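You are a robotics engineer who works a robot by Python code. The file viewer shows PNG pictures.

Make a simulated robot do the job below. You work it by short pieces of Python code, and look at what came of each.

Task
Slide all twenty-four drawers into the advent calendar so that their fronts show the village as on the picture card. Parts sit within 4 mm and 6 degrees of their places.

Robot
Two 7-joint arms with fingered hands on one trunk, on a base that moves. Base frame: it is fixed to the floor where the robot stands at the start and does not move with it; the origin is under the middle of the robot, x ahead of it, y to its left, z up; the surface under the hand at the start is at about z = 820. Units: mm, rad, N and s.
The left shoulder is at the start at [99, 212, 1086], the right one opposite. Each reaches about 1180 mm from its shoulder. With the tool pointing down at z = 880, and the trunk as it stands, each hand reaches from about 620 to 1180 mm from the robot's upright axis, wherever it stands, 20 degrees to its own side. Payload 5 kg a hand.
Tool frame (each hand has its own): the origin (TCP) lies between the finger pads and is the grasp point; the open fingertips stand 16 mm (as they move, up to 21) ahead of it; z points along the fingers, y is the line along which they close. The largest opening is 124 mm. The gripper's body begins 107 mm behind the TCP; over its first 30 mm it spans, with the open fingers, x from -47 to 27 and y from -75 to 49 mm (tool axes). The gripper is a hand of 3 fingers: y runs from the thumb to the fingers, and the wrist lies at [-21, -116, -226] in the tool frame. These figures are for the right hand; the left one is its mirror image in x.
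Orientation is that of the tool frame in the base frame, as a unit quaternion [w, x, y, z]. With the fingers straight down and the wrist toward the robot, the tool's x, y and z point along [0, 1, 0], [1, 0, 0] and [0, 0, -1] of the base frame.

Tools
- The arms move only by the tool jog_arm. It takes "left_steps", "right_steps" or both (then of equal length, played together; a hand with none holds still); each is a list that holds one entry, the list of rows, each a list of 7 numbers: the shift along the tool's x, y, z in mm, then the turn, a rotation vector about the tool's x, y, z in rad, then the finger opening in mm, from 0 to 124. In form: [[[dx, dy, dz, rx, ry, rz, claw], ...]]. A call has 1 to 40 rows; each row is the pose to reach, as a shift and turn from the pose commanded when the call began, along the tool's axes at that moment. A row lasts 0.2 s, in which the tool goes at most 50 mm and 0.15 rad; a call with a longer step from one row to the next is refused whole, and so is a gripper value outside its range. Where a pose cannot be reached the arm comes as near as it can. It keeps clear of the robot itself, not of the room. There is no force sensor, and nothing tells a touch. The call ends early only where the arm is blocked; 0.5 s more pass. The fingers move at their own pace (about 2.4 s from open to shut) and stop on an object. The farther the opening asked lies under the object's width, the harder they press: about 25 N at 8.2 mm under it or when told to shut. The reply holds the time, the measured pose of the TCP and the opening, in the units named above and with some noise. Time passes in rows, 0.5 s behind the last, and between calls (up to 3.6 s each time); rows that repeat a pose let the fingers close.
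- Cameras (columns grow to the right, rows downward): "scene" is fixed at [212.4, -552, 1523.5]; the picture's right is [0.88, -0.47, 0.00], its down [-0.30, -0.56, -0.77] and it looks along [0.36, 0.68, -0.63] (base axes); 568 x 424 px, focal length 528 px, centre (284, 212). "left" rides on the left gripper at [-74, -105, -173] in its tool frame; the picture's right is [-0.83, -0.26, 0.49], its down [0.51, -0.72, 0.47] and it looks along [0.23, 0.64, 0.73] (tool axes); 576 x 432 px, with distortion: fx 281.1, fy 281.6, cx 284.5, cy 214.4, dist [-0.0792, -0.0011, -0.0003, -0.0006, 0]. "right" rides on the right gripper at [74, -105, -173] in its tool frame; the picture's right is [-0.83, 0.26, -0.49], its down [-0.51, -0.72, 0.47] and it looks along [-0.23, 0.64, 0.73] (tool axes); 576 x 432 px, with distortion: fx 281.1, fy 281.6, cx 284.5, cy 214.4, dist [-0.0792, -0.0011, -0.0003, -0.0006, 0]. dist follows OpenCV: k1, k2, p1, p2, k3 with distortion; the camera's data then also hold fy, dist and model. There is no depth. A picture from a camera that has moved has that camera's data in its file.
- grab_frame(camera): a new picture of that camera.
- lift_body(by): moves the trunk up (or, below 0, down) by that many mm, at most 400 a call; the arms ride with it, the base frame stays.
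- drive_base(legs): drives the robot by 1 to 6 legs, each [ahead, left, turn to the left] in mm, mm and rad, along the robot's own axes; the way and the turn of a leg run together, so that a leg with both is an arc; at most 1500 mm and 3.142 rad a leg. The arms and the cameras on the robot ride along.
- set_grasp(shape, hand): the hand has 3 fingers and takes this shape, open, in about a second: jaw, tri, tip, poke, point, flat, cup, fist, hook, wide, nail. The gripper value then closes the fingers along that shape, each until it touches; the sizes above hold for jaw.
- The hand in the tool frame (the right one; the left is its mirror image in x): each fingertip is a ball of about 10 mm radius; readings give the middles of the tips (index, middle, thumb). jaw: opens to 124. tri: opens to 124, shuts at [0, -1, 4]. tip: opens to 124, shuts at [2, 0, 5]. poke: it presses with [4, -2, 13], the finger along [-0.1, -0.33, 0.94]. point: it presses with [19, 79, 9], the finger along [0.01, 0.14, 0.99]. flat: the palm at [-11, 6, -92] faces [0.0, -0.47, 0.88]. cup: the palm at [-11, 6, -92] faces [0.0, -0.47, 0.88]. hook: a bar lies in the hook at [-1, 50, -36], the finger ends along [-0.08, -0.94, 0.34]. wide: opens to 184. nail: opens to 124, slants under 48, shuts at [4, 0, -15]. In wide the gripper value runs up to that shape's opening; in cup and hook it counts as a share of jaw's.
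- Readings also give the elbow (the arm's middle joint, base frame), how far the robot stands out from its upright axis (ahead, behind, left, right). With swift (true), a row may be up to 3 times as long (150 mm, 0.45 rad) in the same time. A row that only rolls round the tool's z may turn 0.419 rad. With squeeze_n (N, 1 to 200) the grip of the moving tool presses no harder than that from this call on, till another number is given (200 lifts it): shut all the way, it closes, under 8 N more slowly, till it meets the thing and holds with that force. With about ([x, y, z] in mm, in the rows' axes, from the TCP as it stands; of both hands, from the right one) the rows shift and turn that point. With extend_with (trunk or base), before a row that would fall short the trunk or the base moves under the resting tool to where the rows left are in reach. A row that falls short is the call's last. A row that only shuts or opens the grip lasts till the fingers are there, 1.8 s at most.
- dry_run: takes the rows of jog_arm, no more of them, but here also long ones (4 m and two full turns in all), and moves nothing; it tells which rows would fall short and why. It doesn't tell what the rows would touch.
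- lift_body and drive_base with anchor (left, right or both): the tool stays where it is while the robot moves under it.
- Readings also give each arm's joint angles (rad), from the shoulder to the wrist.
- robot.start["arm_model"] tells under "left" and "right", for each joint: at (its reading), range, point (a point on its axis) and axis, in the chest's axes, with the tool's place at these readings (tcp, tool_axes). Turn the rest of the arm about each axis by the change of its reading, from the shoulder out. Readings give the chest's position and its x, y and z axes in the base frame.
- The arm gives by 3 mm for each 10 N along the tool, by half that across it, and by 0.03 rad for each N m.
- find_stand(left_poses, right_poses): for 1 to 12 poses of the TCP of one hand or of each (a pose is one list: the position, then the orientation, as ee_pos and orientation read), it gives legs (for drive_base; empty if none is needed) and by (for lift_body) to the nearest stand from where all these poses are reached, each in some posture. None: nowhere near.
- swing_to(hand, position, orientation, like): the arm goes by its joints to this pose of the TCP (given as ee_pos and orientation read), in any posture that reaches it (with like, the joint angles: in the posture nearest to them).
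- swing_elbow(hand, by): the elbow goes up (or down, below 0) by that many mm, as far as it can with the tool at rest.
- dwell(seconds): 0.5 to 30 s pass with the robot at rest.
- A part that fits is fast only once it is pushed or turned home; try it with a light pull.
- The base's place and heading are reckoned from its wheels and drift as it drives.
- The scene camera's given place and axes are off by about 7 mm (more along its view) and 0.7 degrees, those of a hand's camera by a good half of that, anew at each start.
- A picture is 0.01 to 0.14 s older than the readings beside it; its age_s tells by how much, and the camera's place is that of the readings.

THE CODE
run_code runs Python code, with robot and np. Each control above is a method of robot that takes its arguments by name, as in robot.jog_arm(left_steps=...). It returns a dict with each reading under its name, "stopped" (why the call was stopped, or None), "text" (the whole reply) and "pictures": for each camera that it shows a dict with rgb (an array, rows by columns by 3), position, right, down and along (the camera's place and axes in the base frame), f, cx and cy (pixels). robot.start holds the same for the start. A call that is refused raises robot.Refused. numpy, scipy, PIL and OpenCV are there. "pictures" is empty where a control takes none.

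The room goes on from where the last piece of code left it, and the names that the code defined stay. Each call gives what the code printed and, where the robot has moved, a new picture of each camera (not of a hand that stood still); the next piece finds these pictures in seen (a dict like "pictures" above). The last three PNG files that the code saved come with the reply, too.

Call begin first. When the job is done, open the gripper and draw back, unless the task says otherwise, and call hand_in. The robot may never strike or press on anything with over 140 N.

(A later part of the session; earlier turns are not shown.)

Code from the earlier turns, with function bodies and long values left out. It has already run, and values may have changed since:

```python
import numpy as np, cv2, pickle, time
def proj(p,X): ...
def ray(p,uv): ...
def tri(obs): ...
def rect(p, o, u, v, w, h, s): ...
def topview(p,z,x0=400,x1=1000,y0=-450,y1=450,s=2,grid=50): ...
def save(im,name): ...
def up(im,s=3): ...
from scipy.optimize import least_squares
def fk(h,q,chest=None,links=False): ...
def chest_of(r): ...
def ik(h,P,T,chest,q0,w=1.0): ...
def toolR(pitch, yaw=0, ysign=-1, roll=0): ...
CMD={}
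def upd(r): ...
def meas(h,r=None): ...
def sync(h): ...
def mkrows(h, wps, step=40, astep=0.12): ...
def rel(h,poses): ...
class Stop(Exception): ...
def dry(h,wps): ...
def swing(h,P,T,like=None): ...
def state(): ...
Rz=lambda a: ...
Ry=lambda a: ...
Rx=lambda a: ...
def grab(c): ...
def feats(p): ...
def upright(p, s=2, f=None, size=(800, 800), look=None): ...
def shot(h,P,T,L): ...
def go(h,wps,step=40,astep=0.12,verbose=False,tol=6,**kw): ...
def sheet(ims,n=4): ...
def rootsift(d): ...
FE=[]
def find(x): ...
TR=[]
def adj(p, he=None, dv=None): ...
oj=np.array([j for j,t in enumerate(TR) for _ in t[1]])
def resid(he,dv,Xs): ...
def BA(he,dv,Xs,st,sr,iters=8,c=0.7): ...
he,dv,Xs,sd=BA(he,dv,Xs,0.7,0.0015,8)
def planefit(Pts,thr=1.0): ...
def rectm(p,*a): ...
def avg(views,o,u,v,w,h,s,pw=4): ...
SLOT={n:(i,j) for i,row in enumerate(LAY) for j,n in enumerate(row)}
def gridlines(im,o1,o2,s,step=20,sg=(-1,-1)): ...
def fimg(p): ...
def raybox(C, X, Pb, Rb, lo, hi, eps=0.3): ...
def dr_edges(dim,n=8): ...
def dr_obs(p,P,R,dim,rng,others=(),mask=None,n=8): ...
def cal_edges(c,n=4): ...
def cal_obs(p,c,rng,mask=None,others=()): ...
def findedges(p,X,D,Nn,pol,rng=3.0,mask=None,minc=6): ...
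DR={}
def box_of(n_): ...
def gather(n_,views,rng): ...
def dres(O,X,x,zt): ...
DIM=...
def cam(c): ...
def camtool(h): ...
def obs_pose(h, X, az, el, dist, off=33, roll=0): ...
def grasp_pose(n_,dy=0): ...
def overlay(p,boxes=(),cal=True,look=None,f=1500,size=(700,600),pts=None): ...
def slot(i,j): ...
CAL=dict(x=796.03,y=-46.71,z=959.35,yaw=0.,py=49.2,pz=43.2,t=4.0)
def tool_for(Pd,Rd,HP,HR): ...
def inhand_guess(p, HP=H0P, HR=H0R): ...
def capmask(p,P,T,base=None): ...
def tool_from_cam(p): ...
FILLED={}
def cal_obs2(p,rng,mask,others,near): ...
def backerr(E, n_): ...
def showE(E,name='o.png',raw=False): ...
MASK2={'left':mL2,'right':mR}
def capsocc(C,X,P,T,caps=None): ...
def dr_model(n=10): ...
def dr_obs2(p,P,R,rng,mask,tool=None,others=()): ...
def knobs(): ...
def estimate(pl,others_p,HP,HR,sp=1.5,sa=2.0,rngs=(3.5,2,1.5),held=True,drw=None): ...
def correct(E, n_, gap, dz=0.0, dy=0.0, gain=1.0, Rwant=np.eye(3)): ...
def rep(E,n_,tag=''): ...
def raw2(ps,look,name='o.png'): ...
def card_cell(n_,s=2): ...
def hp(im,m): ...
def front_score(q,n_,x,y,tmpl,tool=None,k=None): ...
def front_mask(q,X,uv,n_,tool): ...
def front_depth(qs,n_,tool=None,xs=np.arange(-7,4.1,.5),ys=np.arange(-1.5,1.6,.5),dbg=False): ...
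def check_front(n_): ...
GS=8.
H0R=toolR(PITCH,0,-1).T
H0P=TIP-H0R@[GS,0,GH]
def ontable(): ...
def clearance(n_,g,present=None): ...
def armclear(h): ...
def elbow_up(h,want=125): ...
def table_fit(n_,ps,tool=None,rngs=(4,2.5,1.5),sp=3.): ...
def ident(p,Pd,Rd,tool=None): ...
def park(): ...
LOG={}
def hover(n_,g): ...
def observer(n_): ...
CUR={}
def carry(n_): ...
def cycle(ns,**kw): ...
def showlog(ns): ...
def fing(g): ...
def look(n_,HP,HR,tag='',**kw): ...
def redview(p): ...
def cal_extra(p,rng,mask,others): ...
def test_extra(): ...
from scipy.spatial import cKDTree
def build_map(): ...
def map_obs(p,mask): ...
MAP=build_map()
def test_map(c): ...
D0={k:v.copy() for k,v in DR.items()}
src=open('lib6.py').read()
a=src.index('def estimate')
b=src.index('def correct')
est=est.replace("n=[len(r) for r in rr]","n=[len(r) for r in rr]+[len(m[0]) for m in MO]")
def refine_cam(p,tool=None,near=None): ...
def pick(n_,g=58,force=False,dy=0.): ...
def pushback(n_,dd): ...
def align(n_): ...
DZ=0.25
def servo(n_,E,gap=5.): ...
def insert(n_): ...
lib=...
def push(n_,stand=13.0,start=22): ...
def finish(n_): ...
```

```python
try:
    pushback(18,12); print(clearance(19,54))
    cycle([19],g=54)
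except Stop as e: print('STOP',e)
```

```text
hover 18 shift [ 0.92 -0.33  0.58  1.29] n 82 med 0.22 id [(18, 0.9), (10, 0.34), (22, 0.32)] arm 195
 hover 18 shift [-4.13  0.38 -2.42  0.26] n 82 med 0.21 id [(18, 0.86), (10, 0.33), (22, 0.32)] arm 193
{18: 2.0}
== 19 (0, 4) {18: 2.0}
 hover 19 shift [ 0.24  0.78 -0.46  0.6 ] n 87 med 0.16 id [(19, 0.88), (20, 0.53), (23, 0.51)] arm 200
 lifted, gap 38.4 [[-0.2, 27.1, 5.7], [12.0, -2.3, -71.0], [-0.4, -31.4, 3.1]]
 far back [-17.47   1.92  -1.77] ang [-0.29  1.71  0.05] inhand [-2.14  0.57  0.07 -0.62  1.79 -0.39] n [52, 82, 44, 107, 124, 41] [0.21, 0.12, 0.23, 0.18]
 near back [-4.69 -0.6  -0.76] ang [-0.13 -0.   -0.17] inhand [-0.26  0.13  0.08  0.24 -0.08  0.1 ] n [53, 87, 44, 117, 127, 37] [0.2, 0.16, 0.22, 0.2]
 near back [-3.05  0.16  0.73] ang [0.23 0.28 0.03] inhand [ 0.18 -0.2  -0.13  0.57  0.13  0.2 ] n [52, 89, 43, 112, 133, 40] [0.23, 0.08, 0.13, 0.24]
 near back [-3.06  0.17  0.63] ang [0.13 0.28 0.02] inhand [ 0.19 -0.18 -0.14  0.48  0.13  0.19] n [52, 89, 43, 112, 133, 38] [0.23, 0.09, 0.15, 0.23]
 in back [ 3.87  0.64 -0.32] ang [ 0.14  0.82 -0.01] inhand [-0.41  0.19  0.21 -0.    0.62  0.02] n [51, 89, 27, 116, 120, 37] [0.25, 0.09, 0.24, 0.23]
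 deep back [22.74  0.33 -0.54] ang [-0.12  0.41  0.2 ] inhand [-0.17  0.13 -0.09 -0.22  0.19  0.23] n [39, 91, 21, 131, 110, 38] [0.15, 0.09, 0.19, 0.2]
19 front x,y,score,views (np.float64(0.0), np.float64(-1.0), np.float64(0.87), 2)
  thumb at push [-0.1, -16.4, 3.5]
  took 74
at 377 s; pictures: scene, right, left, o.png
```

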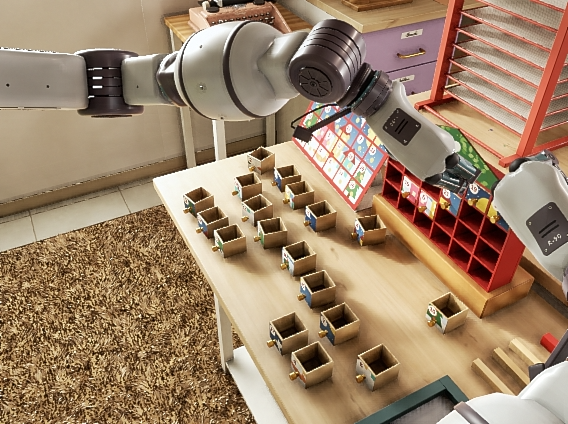

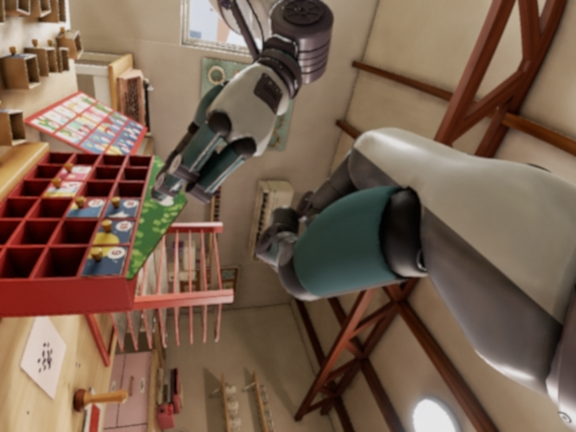

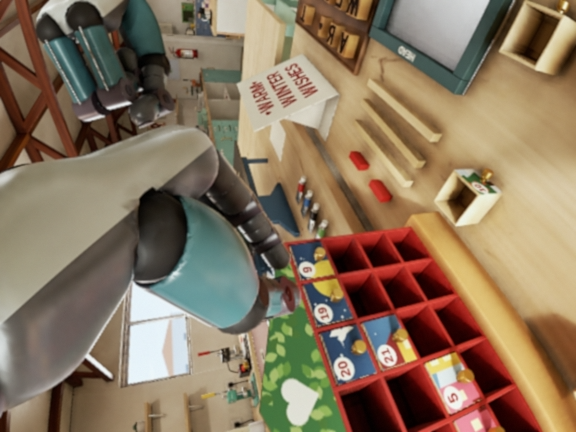

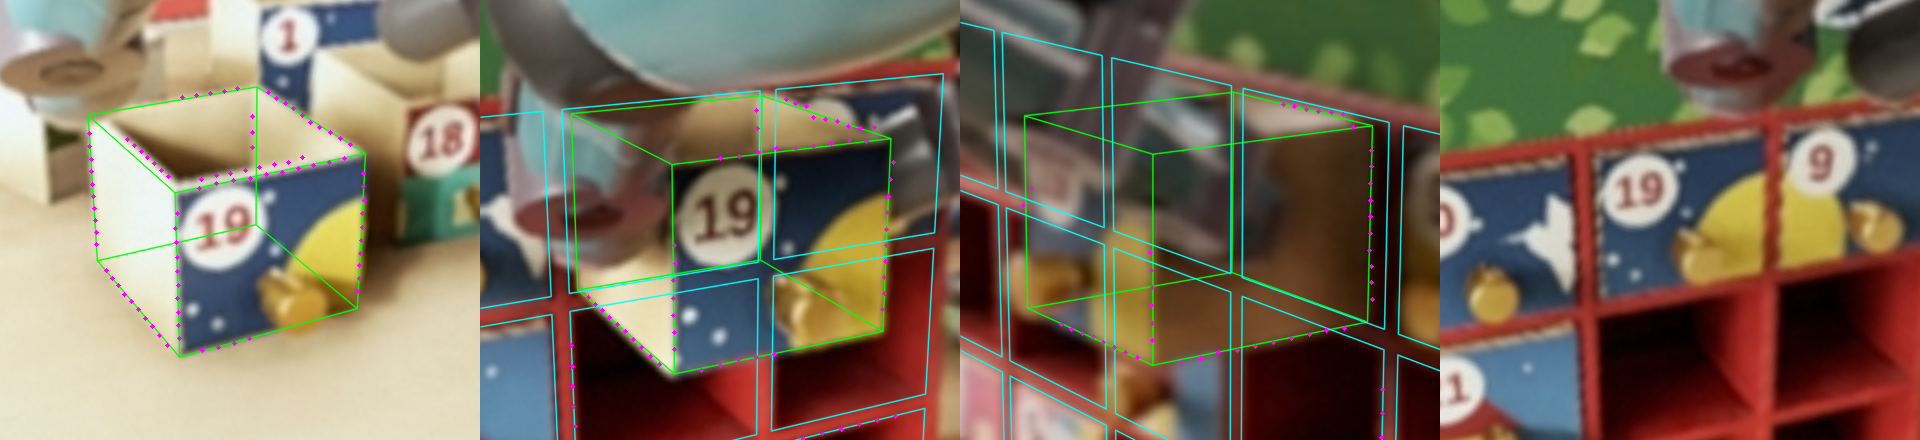

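```python
try:
    pushback(12,24); print(DR[12],clearance(1,51),clearance(11,52),clearance(17,50))
    if min(clearance(1,51).values())>0: cycle([1],g=51)
except Stop as e: print('STOP',e)
```

```text
hover 12 shift [ 0.91 -1.28  0.18  1.01] n 81 med 0.26 id [(12, 0.87), (22, 0.33), (14, 0.28)] arm 194
 hover 12 shift [-2.53  2.43 -2.87 -0.64] n 83 med 0.2 id [(12, 0.8), (22, 0.31), (21, 0.3)] arm 193
[667.07 218.55  -6.53] {2: 1.0, 12: 7.3} {} {4: -0.6}
== 1 (0, 2) {2: 1.0, 12: 7.3}
 hover 1 shift [-1.4  -0.77  0.52 -0.19] n 86 med 0.17 id [(1, 0.86), (9, 0.53), (7, 0.51)] arm 194
 lifted, gap 37.6 [[-1.4, 28.2, 5.1], [12.7, -3.8, -71.4], [0.8, -31.3, 2.7]]
 far back [-15.91   1.26  -3.51] ang [0.04 1.94 0.65] inhand [-0.77 -0.39 -0.62  0.04  2.    0.43] n [48, 134, 45, 73, 124, 94] [0.25, 0.11, 0.15, 0.17]
 near back [-5.16  0.06  0.51] ang [ 0.19 -0.03  0.18] inhand [ 0.13 -0.03 -0.06  0.14  0.21  0.  ] n [50, 144, 41, 66, 114, 104] [0.28, 0.1, 0.14, 0.25]
 near back [-2.93 -0.28  0.74] ang [ 0.58 -0.11 -0.27] inhand [ 0.47 -0.1  -0.02  0.5   0.15 -0.47] n [49, 143, 43, 69, 114, 107] [0.3, 0.08, 0.2, 0.21]
 near back [-2.74 -0.33  0.77] ang [ 0.55 -0.23 -0.36] inhand [ 0.63 -0.13 -0.06  0.46  0.02 -0.56] n [49, 143, 43, 68, 111, 108] [0.21, 0.09, 0.16, 0.21]
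 near back [-2.08  0.01  0.63] ang [ 0.73 -0.13 -0.28] inhand [ 0.48 -0.12  0.02  0.65  0.08 -0.51] n [50, 142, 42, 68, 115, 93] [0.25, 0.07, 0.14, 0.24]
 in back [ 2.83  0.   -0.45] ang [ 0.57  0.72 -0.58] inhand [-0.56  0.23  0.25 -0.15  0.85 -0.26] n [48, 149, 25, 68, 114, 103] [0.36, 0.1, 0.17, 0.25]
 deep back [24.74  0.05 -1.44] ang [-0.34  1.03  0.03] inhand [ 0.44 -0.38 -0.87 -1.05  1.18  0.36] n [33, 149, 22, 74, 81, 100] [0.19, 0.1, 0.13, 0.16]
1 front x,y,score,views (np.float64(-0.5), np.float64(0.0), np.float64(0.84), 2)
  thumb at push [-0.3, -16.2, 3.9]
  took 74
at 426 s; pictures: scene, right, left, o.png
```

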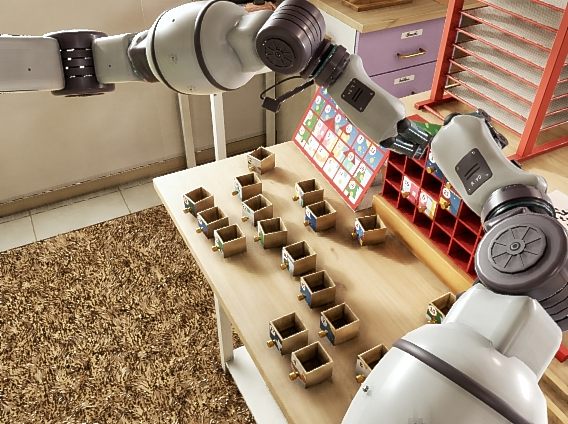

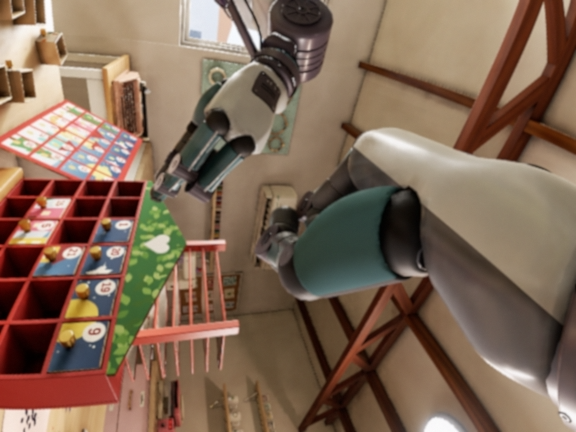

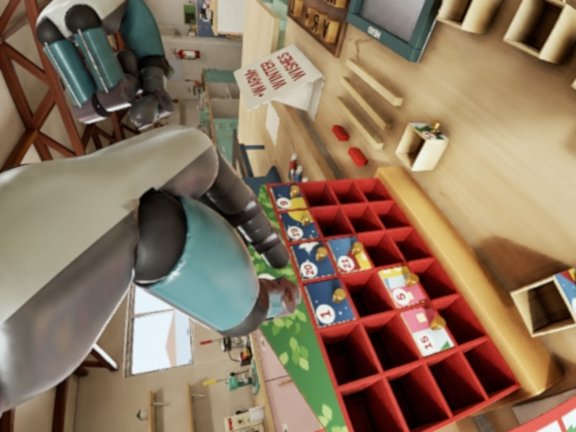

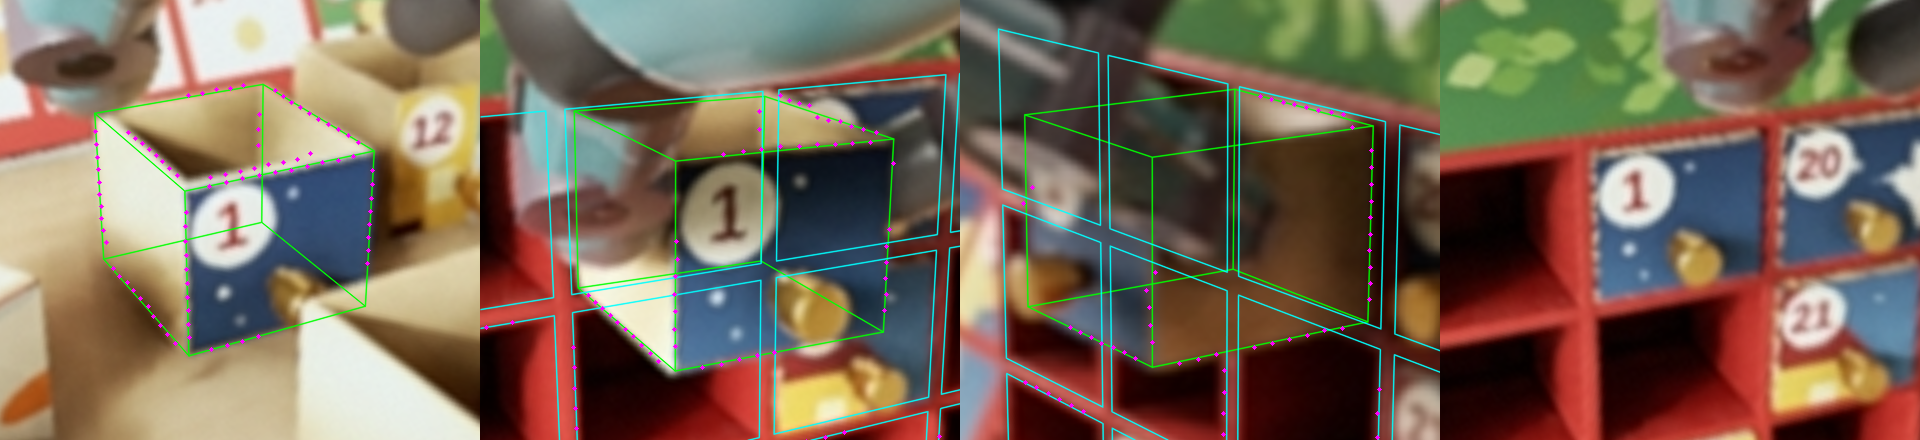

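```python
try:
    pushback(4,20); print(DR[4],clearance(17,52))
    if min(clearance(17,52).values(),default=9)>0: cycle([17,11],g=52)
except Stop as e: print('STOP',e)
```

```text
hover 4 shift [-1.89  0.71 -0.13 -0.62] n 83 med 0.24 id [(4, 0.78), (21, 0.27), (5, 0.27)] arm 213
 hover 4 shift [-2.45 -0.34 -2.49 -0.52] n 78 med 0.18 id [(4, 0.77), (21, 0.26), (5, 0.26)] arm 206
[ 468.46 -161.87   -2.02] {4: 5.2}
== 17 (0, 1) {4: 5.2}
 hover 17 shift [-0.21  0.17  0.16  0.85] n 86 med 0.12 id [(17, 0.86), (19, 0.56), (11, 0.54)] arm 228
 lifted, gap 37.7 [[-1.5, 27.7, 5.5], [13.2, -3.9, -69.9], [-0.3, -30.9, 4.2]]
 far back [-15.26   2.63  -1.93] ang [0.91 1.6  1.93] inhand [ 0.1   0.03 -0.6   0.59  1.82  1.63] n [47, 154, 42, 68, 134, 130] [0.31, 0.1, 0.24, 0.16]
 near back [-5.12  0.78 -0.25] ang [0.44 0.13 0.34] inhand [ 0.21 -0.09 -0.03  0.34  0.05  0.19] n [48, 148, 43, 64, 114, 138] [0.3, 0.09, 0.18, 0.23]
 near back [-2.43 -0.58  0.16] ang [ 0.8   0.19 -0.66] inhand [-0.06  0.55  0.17  0.71  0.1  -0.81] n [47, 151, 42, 57, 124, 138] [0.28, 0.09, 0.11, 0.2]
 near back [-2.47 -0.5   0.23] ang [ 0.75  0.1  -0.66] inhand [-0.09  0.58  0.16  0.66  0.01 -0.81] n [47, 150, 43, 57, 117, 154] [0.26, 0.11, 0.13, 0.2]
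 near back [-2.45 -0.51  0.18] ang [ 0.8   0.18 -0.66] inhand [-0.08  0.57  0.17  0.72  0.09 -0.8 ] n [47, 151, 42, 57, 127, 146] [0.26, 0.09, 0.13, 0.21]
 near back [-3.12  0.18  0.38] ang [-0.51  0.01 -0.14] inhand [ 0.03  0.55  0.12  0.51 -0.08 -0.79] n [47, 153, 41, 58, 120, 134] [0.27, 0.1, 0.22, 0.2]
 in back [ 3.79  0.04 -0.67] ang [-1.    1.03 -0.2 ] inhand [-0.28  0.44  0.25 -0.49  1.05 -0.07] n [48, 153, 22, 57, 113, 152] [0.27, 0.12, 0.13, 0.23]
 deep back [22.75 -0.3  -1.41] ang [-1.34  2.28 -0.98] inhand [ 0.04  0.29 -0.82 -1.02  2.26 -0.86] n [35, 148, 18, 57, 102, 141] [0.17, 0.09, 0.15, 0.17]
17 front x,y,score,views (np.float64(-0.5), np.float64(0.0), np.float64(0.86), 2)
  thumb at push [0.3, -16.1, 3.6]
  took 87
== 11 (0, 0) {}
 hover 11 shift [-0.8  -0.56  0.39 -0.25] n 87 med 0.19 id [(11, 0.84), (23, 0.61), (19, 0.54)] arm 195
 lifted, gap 37.2 [[-1.0, 29.6, 5.3], [12.1, -2.5, -70.8], [0.6, -29.1, 4.3]]
 far back [-16.58  -0.14  -3.6 ] ang [0.65 1.63 1.65] inhand [-0.69 -1.98 -1.1   0.73  1.68  1.55] n [46, 123, 45, 58, 200, 145] [0.28, 0.15, 0.29, 0.18]
 near back [-4.51  0.14  0.2 ] ang [0.02 0.   0.26] inhand [ 0.17 -0.01  0.03 -0.09  0.17  0.02] n [50, 127, 45, 47, 183, 164] [0.24, 0.12, 0.24, 0.21]
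 near back [-3.05 -0.01  1.67] ang [ 0.3  -0.06 -0.07] inhand [ 0.15  0.59  0.62  0.2   0.08 -0.29] n [47, 127, 45, 48, 185, 167] [0.31, 0.14, 0.25, 0.19]
 near back [-2.2   0.32  0.22] ang [ 0.26 -0.1  -0.02] inhand [ 0.09  0.66  0.63  0.1  -0.01 -0.22] n [48, 127, 45, 46, 193, 182] [0.28, 0.16, 0.21, 0.21]
 in back [ 3.3  -0.34 -0.44] ang [-0.04  1.53 -0.3 ] inhand [-0.19  0.13 -0.01 -0.32  1.57 -0.29] n [46, 127, 24, 46, 172, 177] [0.25, 0.16, 0.11, 0.23]
 deep back [23.37  0.41 -0.87] ang [-0.18  1.15 -0.01] inhand [ 0.21 -0.04 -0.18 -0.43  1.23 -0.01] n [36, 133, 23, 46, 162, 179] [0.21, 0.17, 0.23, 0.17]
11 front x,y,score,views (np.float64(-0.5), np.float64(-0.5), np.float64(0.82), 2)
  thumb at push [-0.1, -15.4, 4.3]
  took 70
at 512 s; pictures: scene, right, left, o.png
```

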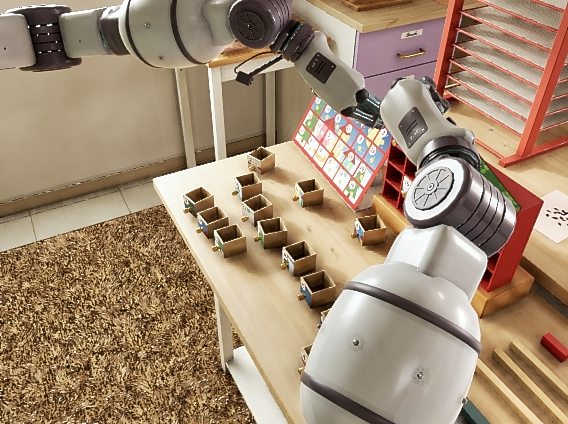

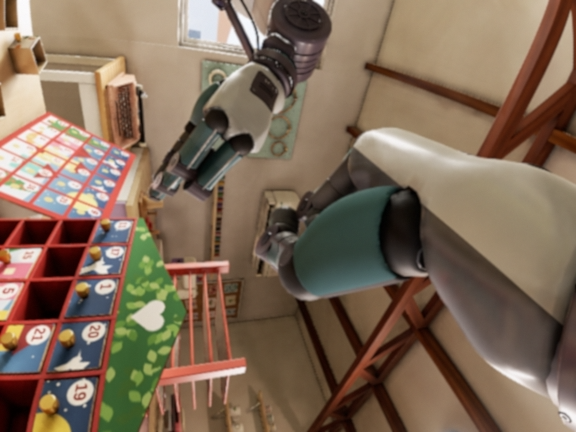

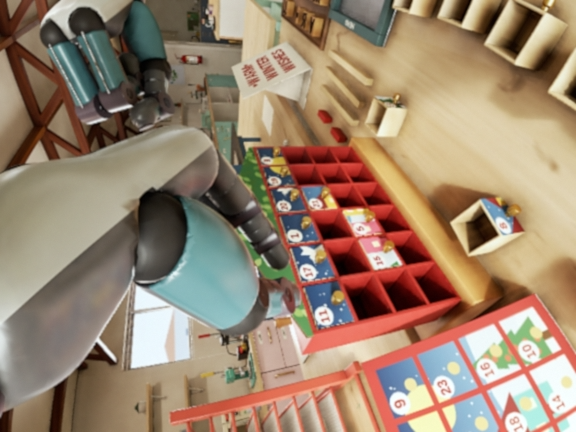

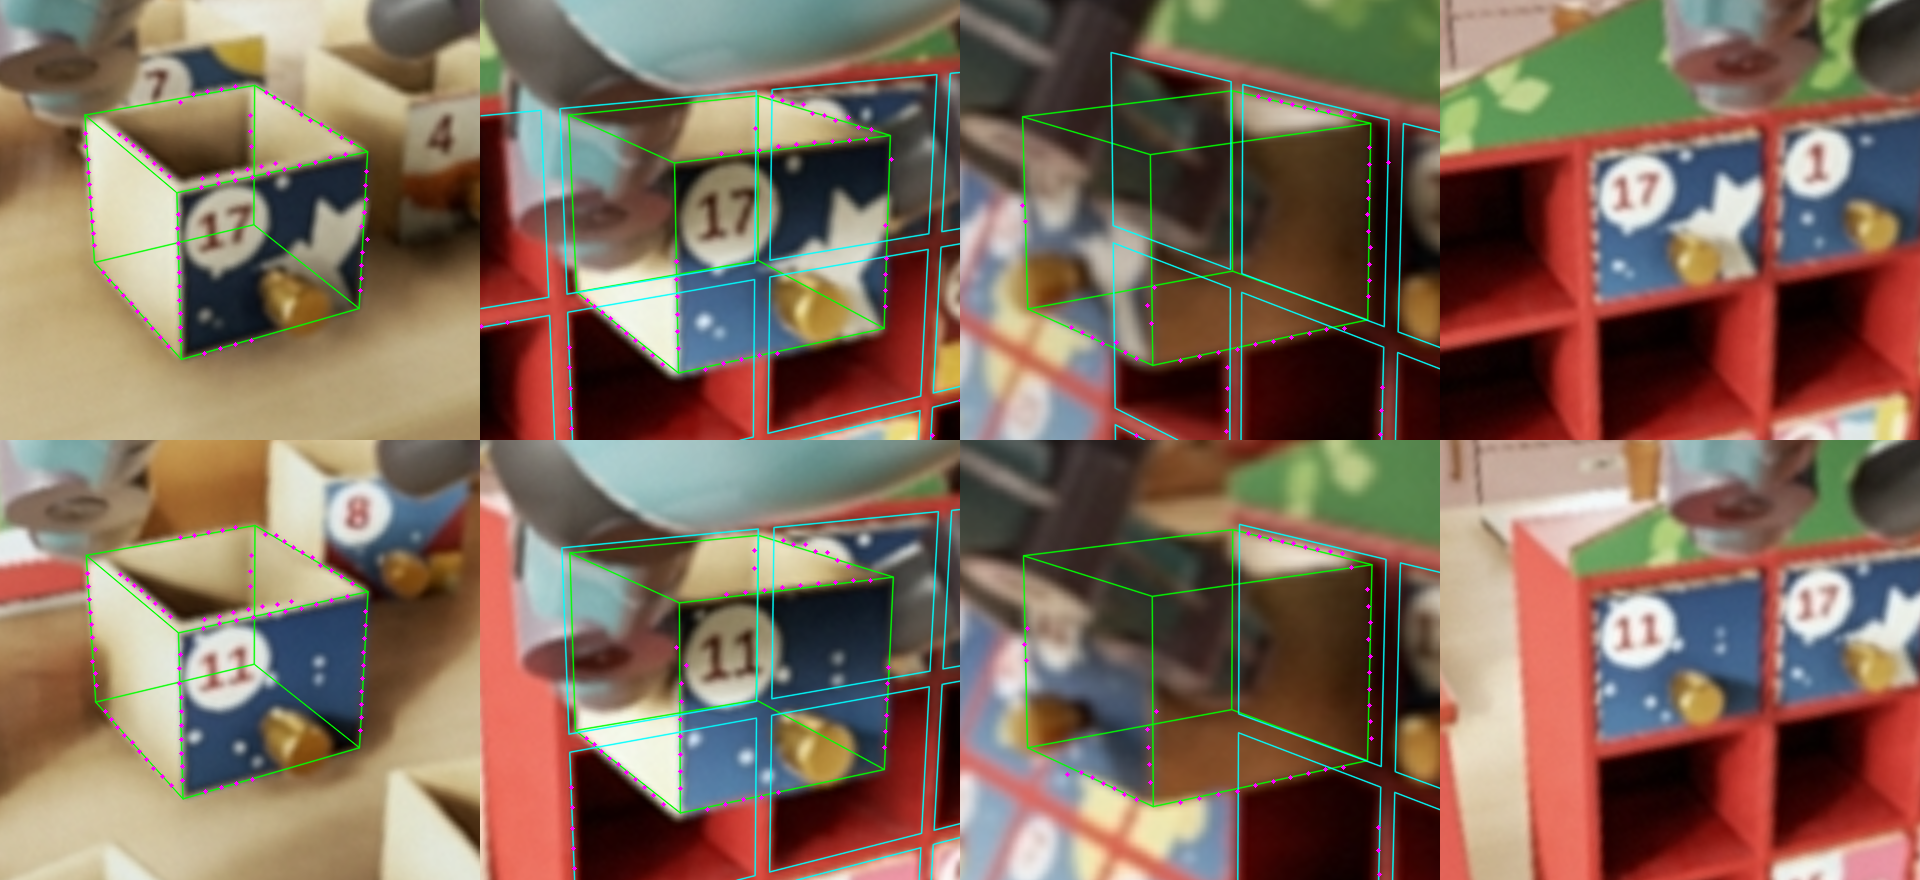

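```python
for k in ontable(): print(k,clearance(k,52))
cycle([23,8],g=53)
```

```text
3 {24: -6.0}
24 {3: -0.1, 22: -4.3}
22 {24: -9.9}
4 {}
18 {}
14 {13: -6.3}
13 {14: -5.4}
16 {13: 7.8, 23: 5.8}
23 {16: 7.0}
7 {4: -5.2}
6 {4: 0.3}
2 {}
12 {}
8 {}
10 {}
== 23 (1, 5) {16: 6.5}
 hover 23 shift [-0.14 -0.44  0.06 -0.05] n 81 med 0.18 id [(23, 0.84), (11, 0.59), (20, 0.58)] arm 194
 lifted, gap 40.5 [[-1.0, 30.7, 5.3], [13.4, -2.7, -71.0], [0.1, -28.9, 3.0]]
 far back [-15.39   0.61  -3.7 ] ang [0.16 1.22 1.64] inhand [-1.06 -1.57 -1.34  0.03  1.3   1.24] n [50, 61, 43, 75, 116, 27] [0.25, 0.08, 0.14, 0.27]
 near back [-5.24 -0.09  0.33] ang [-0.11 -0.12 -0.02] inhand [ 0.22 -0.05 -0.13 -0.27 -0.29  0.05] n [50, 63, 45, 77, 124, 25] [0.24, 0.05, 0.12, 0.32]
 near back [-2.65  0.72  0.22] ang [-0.13 -0.08 -0.05] inhand [ 0.01  0.04 -0.02 -0.29 -0.2   0.02] n [50, 64, 43, 84, 120, 22] [0.22, 0.08, 0.14, 0.26]
 near back [-2.33 -0.65  0.28] ang [-0.15 -0.05 -0.08] inhand [ 0.08  0.01 -0.03 -0.33 -0.18  0.  ] n [50, 63, 43, 86, 131, 23] [0.22, 0.07, 0.11, 0.31]
 near back [-2.52  0.76  0.1 ] ang [-0.18 -0.11 -0.01] inhand [-0.06  0.09  0.02 -0.34 -0.26  0.07] n [50, 64, 43, 83, 126, 28] [0.22, 0.07, 0.09, 0.28]
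 near back [-2.95 -0.13  0.03] ang [-0.21 -0.07 -0.04] inhand [-0.09  0.12  0.06 -0.34 -0.25  0.05] n [50, 63, 44, 86, 114, 29] [0.23, 0.06, 0.11, 0.3]
 in back [ 3.98 -0.   -0.27] ang [ 0.1  -0.1   0.09] inhand [-0.18  0.02  0.07  0.3   0.    0.16] n [47, 64, 26, 84, 121, 21] [0.28, 0.1, 0.15, 0.31]
 deep back [22.49  0.1  -0.81] ang [0.29 0.91 0.02] inhand [ 0.58 -0.33 -0.52  0.47  0.94  0.04] n [37, 63, 23, 98, 109, 25] [0.15, 0.06, 0.13, 0.34]
23 front x,y,score,views (np.float64(0.0), np.float64(0.0), np.float64(0.81), 2)
  thumb at push [-0.1, -16.6, 4.3]
  took 79
== 8 (1, 2) {}
 hover 8 shift [-0.97 -0.28 -0.25 -0.03] n 84 med 0.11 id [(8, 0.88), (9, 0.37), (1, 0.34)] arm 193
 lifted, gap 37.7 [[-1.3, 27.8, 5.2], [13.2, -2.6, -71.5], [0.1, -30.7, 3.7]]
 far back [-16.28   1.23  -2.37] ang [0.81 1.91 1.21] inhand [-0.73 -0.96 -0.47  0.65  1.87  0.97] n [46, 78, 43, 95, 112, 88] [0.23, 0.09, 0.35, 0.2]
 near back [-4.18  0.21 -0.13] ang [ 0.18 -0.34 -0.12] inhand [ 0.01  0.02 -0.08  0.01 -0.1  -0.09] n [46, 90, 44, 85, 116, 97] [0.33, 0.08, 0.21, 0.23]
 near back [-3.37 -0.38 -0.05] ang [ 0.16 -0.36 -0.08] inhand [ 0.1  -0.02 -0.08 -0.04 -0.14 -0.07] n [45, 89, 43, 84, 119, 95] [0.34, 0.1, 0.24, 0.24]
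 in back [ 3.77  0.09 -0.7 ] ang [-0.16  0.61  0.57] inhand [-0.72  0.05 -0.14 -0.3   0.95  0.71] n [42, 90, 25, 88, 109, 98] [0.31, 0.11, 0.21, 0.24]
 deep back [22.29  0.16 -1.33] ang [ 0.21  1.52 -0.31] inhand [-0.4   0.86 -0.24  0.08  1.91 -0.22] n [37, 97, 20, 92, 93, 95] [0.22, 0.09, 0.16, 0.18]
8 front x,y,score,views (np.float64(0.0), np.float64(-0.5), np.float64(0.89), 2)
  thumb at push [-0.2, -14.4, 4.6]
  took 70
at 586 s; pictures: scene, right, left, o.png
```

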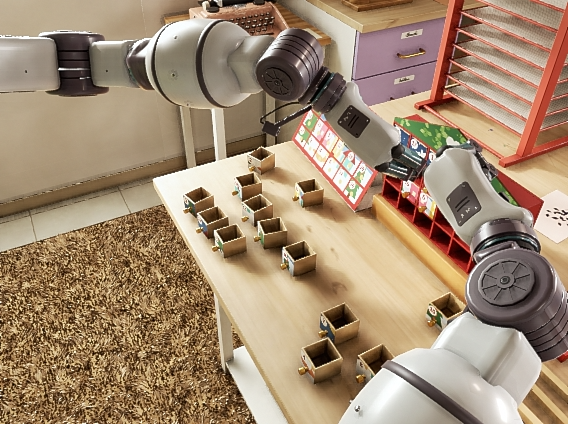

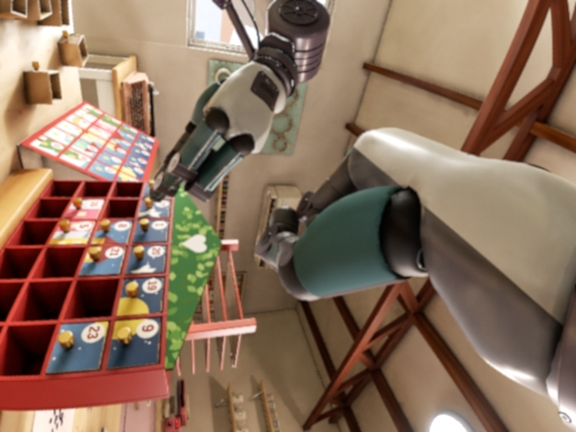

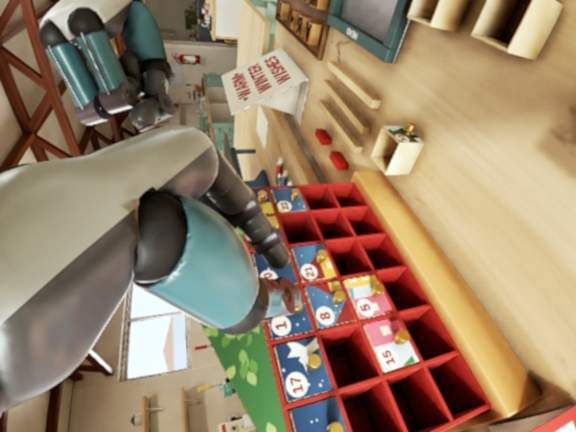

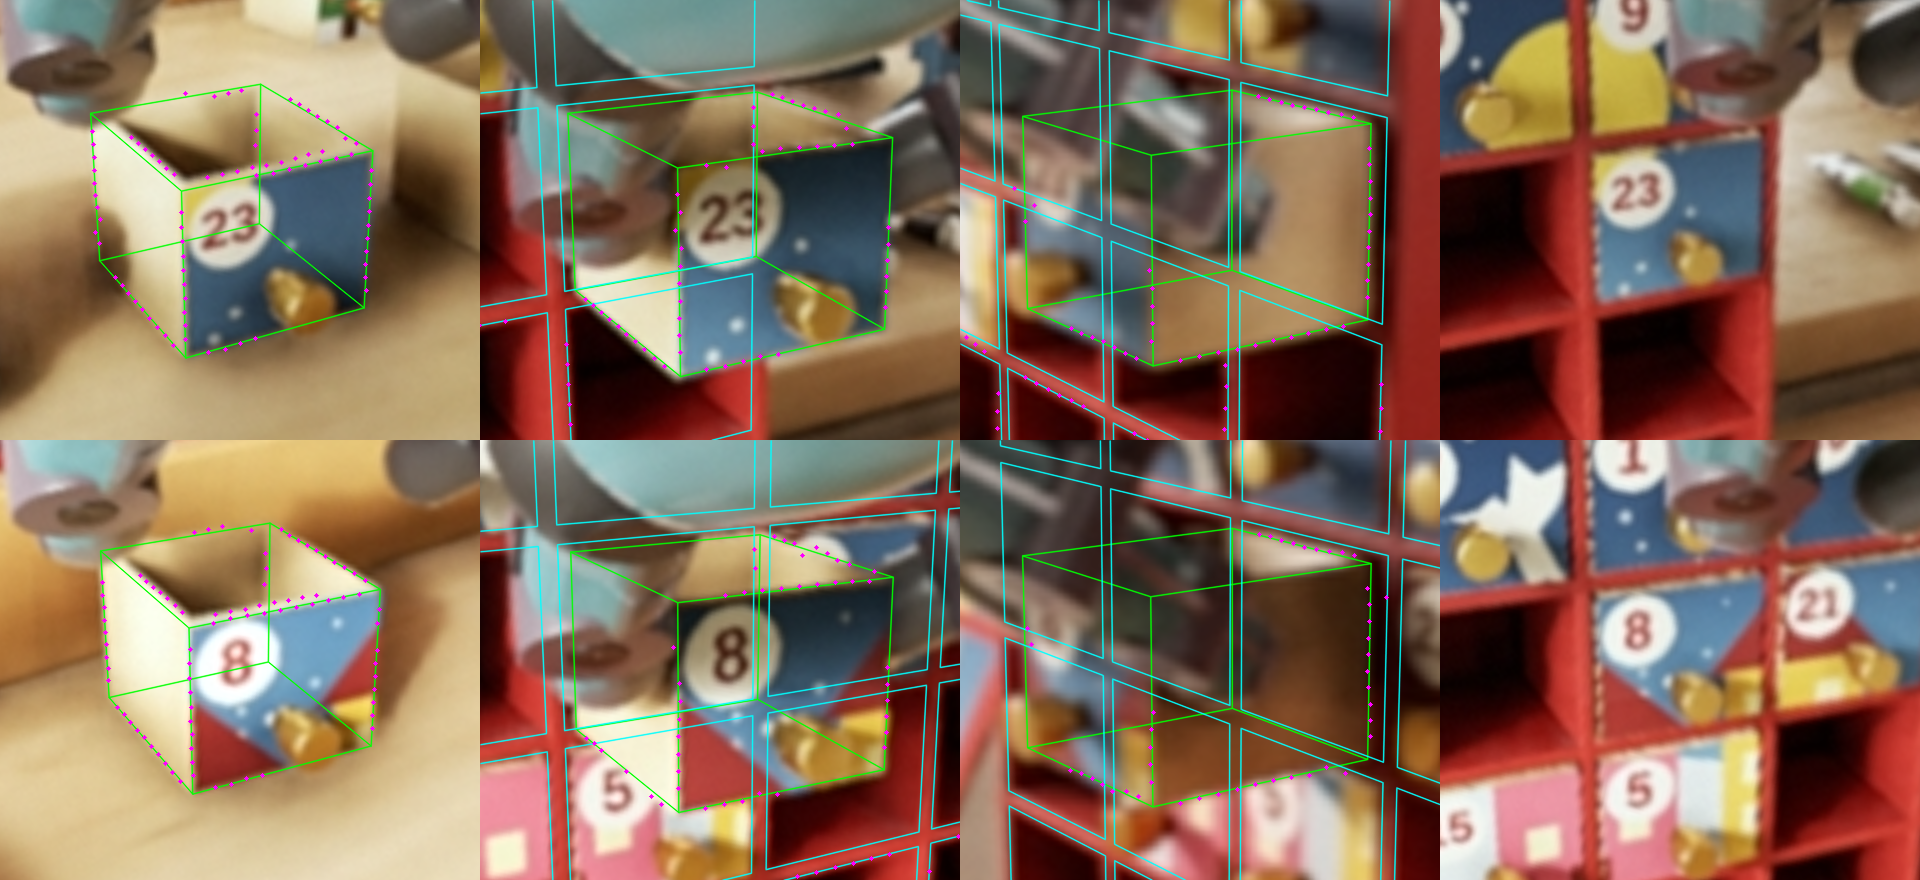

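```python
def carry(n_):
    Pt,Tt=tool_for(slot(*SLOT[n_])+[-DIM['d']-17,0,1.0],np.eye(3),H0P,H0R); Pt=Pt+[0,-1.5,1.3]; P=CMD['left'][0]
    go('left',[([min(P[0],690),P[1],max(P[2],925)],None,None,25),([690,Pt[1],max(Pt[2],925)],Tt,None,30),([700,Pt[1],Pt[2]],Tt,None,20),(Pt,Tt,None,15)])
    elbow_up('left',125); observer(n_); print(' arms',round(armclear('left')),round(armclear('right')))
cycle([4,7],g=56)
```

```text
== 4 (3, 2) {}
 hover 4 shift [-0.93 -0.19 -0.45  0.01] n 84 med 0.16 id [(4, 0.79), (21, 0.27), (5, 0.27)] arm 206
 lifted, gap 39.7 [[-1.0, 29.6, 4.5], [13.8, -2.1, -70.4], [0.5, -29.4, 4.3]]
 arms 215 154
 far back [-16.68   0.93  -0.23] ang [0.18 2.18 2.35] inhand [-1.41 -1.08 -0.13 -0.08  2.31  2.1 ] n [50, 17, 44, 97, 74, 23] [0.28, 0.25, 0.23, 0.12]
 near back [-5.43 -0.67  0.18] ang [-0.47 -0.27 -0.5 ] inhand [ 0.79 -0.42 -0.08 -0.32 -0.25 -0.61] n [49, 20, 43, 89, 54, 31] [0.2, 0.23, 0.14, 0.09]
 near back [-2.54 -0.14  0.01] ang [-0.26 -0.18 -0.26] inhand [ 0.61 -0.32  0.04 -0.12 -0.11 -0.38] n [49, 24, 42, 83, 50, 30] [0.22, 0.22, 0.12, 0.12]
 in back [ 4.19  0.15 -0.41] ang [-0.24  0.23 -0.52] inhand [-0.22  0.15  0.11  0.04  0.33 -0.21] n [48, 28, 25, 81, 53, 30] [0.21, 0.17, 0.16, 0.12]
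 deep back [21.5  0.1 -1.1] ang [-0.29  1.52 -0.51] inhand [ 0.34 -0.06 -0.29 -0.    1.6  -0.22] n [35, 28, 22, 80, 43, 25] [0.21, 0.14, 0.1, 0.12]
4 front x,y,score,views (np.float64(-0.5), np.float64(-0.5), np.float64(0.85), 2)
  thumb at push [-0.5, -16.5, 3.9]
  took 69
== 7 (1, 4) {}
 hover 7 shift [-1.71 -0.07  0.05 -0.75] n 81 med 0.15 id [(7, 0.85), (1, 0.56), (9, 0.43)] arm 192
 lifted, gap 35.4 [[-1.1, 27.9, 5.8], [12.8, -4.5, -70.1], [0.3, -30.8, 4.0]]
 arms 256 220
 far back [-15.37   1.39  -1.47] ang [1.22 1.49 1.69] inhand [ 0.64  0.07 -0.48  1.12  1.46  1.28] n [46, 48, 42, 72, 118, 33] [0.22, 0.14, 0.2, 0.21]
 near back [-5.08 -0.12  0.54] ang [-1.35  0.33  0.02] inhand [-0.13  0.23 -0.24 -1.33  0.34  0.31] n [47, 54, 45, 75, 133, 35] [0.41, 0.08, 0.24, 0.24]
   (settling [-0.5 -0.3 -0.2] )
 near back [-2.54 -0.03  0.36] ang [ 0.45 -0.36 -0.95] inhand [-0.28  0.34 -0.04 -0.85  0.34 -0.62] n [47, 56, 44, 76, 128, 39] [0.34, 0.08, 0.21, 0.24]
 in back [ 4.64 -0.12 -0.49] ang [-0.25  0.81 -1.15] inhand [ 0.05  0.19 -0.09 -0.72  1.1  -0.23] n [45, 57, 25, 78, 119, 35] [0.3, 0.09, 0.18, 0.25]
 deep back [22.96 -0.11 -1.52] ang [-0.06  1.54 -1.14] inhand [ 0.57 -0.01 -0.55 -0.5   1.96 -0.22] n [36, 57, 20, 81, 105, 31] [0.29, 0.06, 0.18, 0.19]
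7 front x,y,score,views (np.float64(-0.5), np.float64(-0.5), np.float64(0.87), 2)
  thumb at push [-0.8, -14.8, 4.3]
  took 68
at 656 s; pictures: scene, right, left, o.png
```

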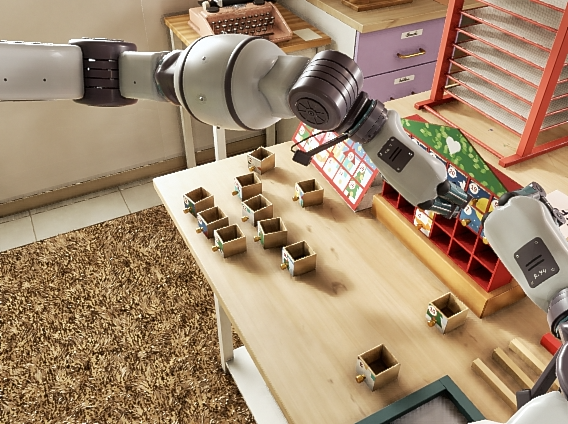

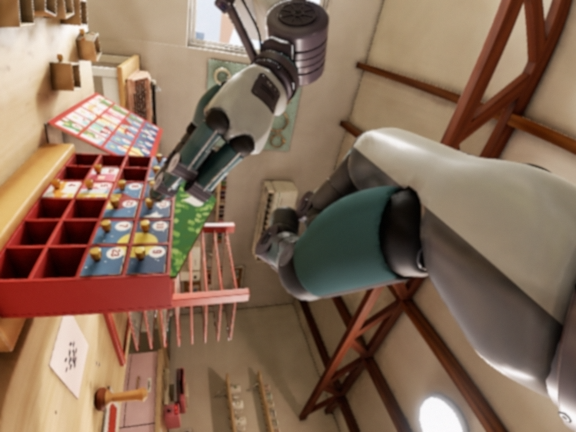

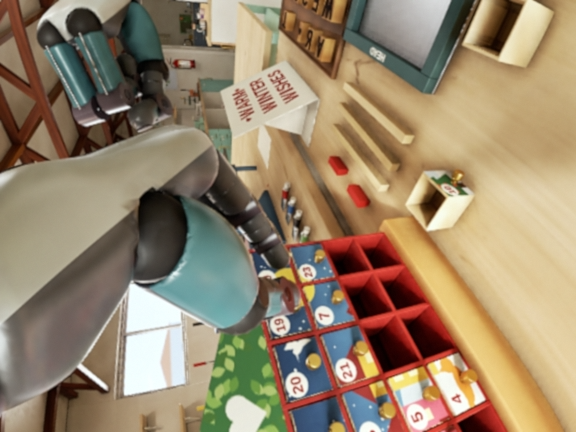

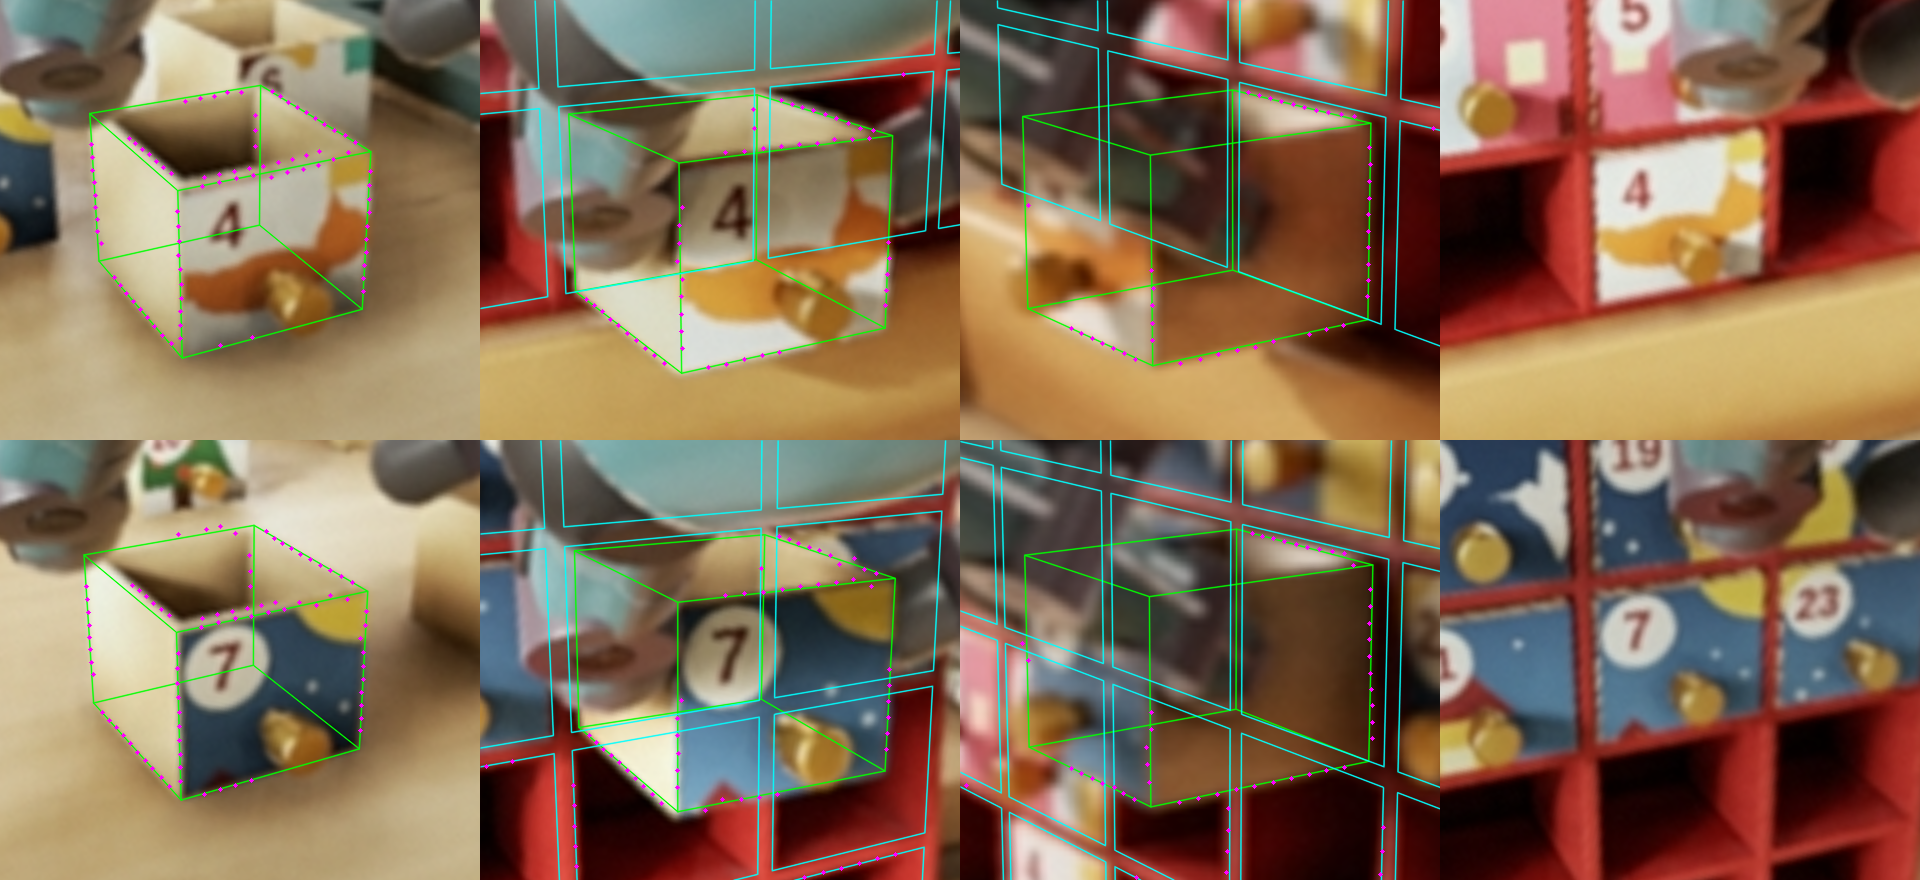

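```python
cycle([16,18,12],g=54)
```

```text
== 16 (2, 5) {13: 7.0}
 hover 16 shift [ 0.26 -0.51 -0.12  0.53] n 75 med 0.16 id [(16, 0.89), (21, 0.34), (10, 0.34)] arm 194
 lifted, gap 38.6 [[-0.8, 29.2, 5.5], [13.1, -3.2, -70.3], [-0.1, -29.7, 4.3]]
 arms 231 200
 far back [-15.39  -0.5   -0.56] ang [1.16 2.07 0.54] inhand [ 0.16 -0.86  0.24  0.91  2.24  0.35] n [45, 32, 43, 30, 118, 23] [0.3, 0.06, 0.2, 0.33]
 near back [-5.48  0.21  0.85] ang [-0.73 -0.15 -0.01] inhand [-0.23  0.27  0.34 -0.85 -0.2  -0.11] n [48, 33, 45, 22, 102, 19] [0.26, 0.15, 0.2, 0.69]
 near back [-2.47  0.67  0.72] ang [-0.74 -0.16  0.18] inhand [-0.33  0.35  0.37 -0.86 -0.27  0.05] n [47, 33, 45, 22, 99, 18] [0.22, 0.12, 0.16, 0.74]
 near back [-2.63  0.36  0.3 ] ang [-0.56 -0.14  0.23] inhand [-0.31  0.29  0.38 -0.69 -0.26  0.1 ] n [47, 33, 44, 22, 111, 14] [0.26, 0.12, 0.17, 0.77]
 in back [ 3.59 -0.01 -0.82] ang [-2.05  0.17  0.76] inhand [ 0.6  -0.21 -0.4  -1.51  0.44  0.55] n [44, 33, 25, 25, 111, 21] [0.26, 0.07, 0.13, 0.69]
 deep back [25.71  0.34 -1.57] ang [-0.91  1.36  0.62] inhand [ 0.38 -0.01 -0.41 -0.31  1.46  0.45] n [34, 35, 20, 34, 102, 16] [0.22, 0.09, 0.11, 0.63]
16 front x,y,score,views (np.float64(-0.5), np.float64(-0.5), np.float64(0.84), 2)
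  thumb at push [-0.3, -15.6, 4.1]
  took 70
== 18 (2, 4) {}
 hover 18 shift [ 0.3   1.53  0.1  -0.52] n 82 med 0.16 id [(18, 0.9), (10, 0.34), (22, 0.32)] arm 193
 lifted, gap 38.5 [[-1.9, 29.0, 5.3], [12.3, -3.0, -71.0], [-0.3, -30.8, 3.7]]
 arms 236 200
 far back [-15.42  -0.09  -0.49] ang [0.94 1.89 0.39] inhand [ 0.27 -0.33 -0.44  0.75  2.03  0.23] n [44, 28, 45, 34, 126, 33] [0.32, 0.12, 0.2, 0.2]
 near back [-5.05  0.54 -0.8 ] ang [-0.39  0.09  0.36] inhand [ 0.14  0.    0.01 -0.31  0.09  0.05] n [45, 27, 44, 33, 101, 33] [0.34, 0.1, 0.23, 0.3]
 near back [-2.85  0.55  0.21] ang [-0.46  0.2   0.48] inhand [ 0.01  0.08  0.12 -0.4   0.14  0.16] n [45, 27, 45, 30, 109, 35] [0.25, 0.11, 0.25, 0.28]
 near back [-2.18  0.05  0.17] ang [-0.38  0.16  0.57] inhand [ 0.11  0.    0.12 -0.3   0.2   0.19] n [45, 27, 44, 30, 111, 32] [0.31, 0.09, 0.24, 0.24]
 in back [0.53 0.17 0.72] ang [-1.08 -0.78  0.76] inhand [-0.97  0.25 -0.59 -0.7  -1.03  0.28] n [48, 27, 25, 32, 114, 33] [0.3, 0.1, 0.14, 0.22]
STOP caught at the mouth
at 718 s; pictures: scene, right, left, o.png
```

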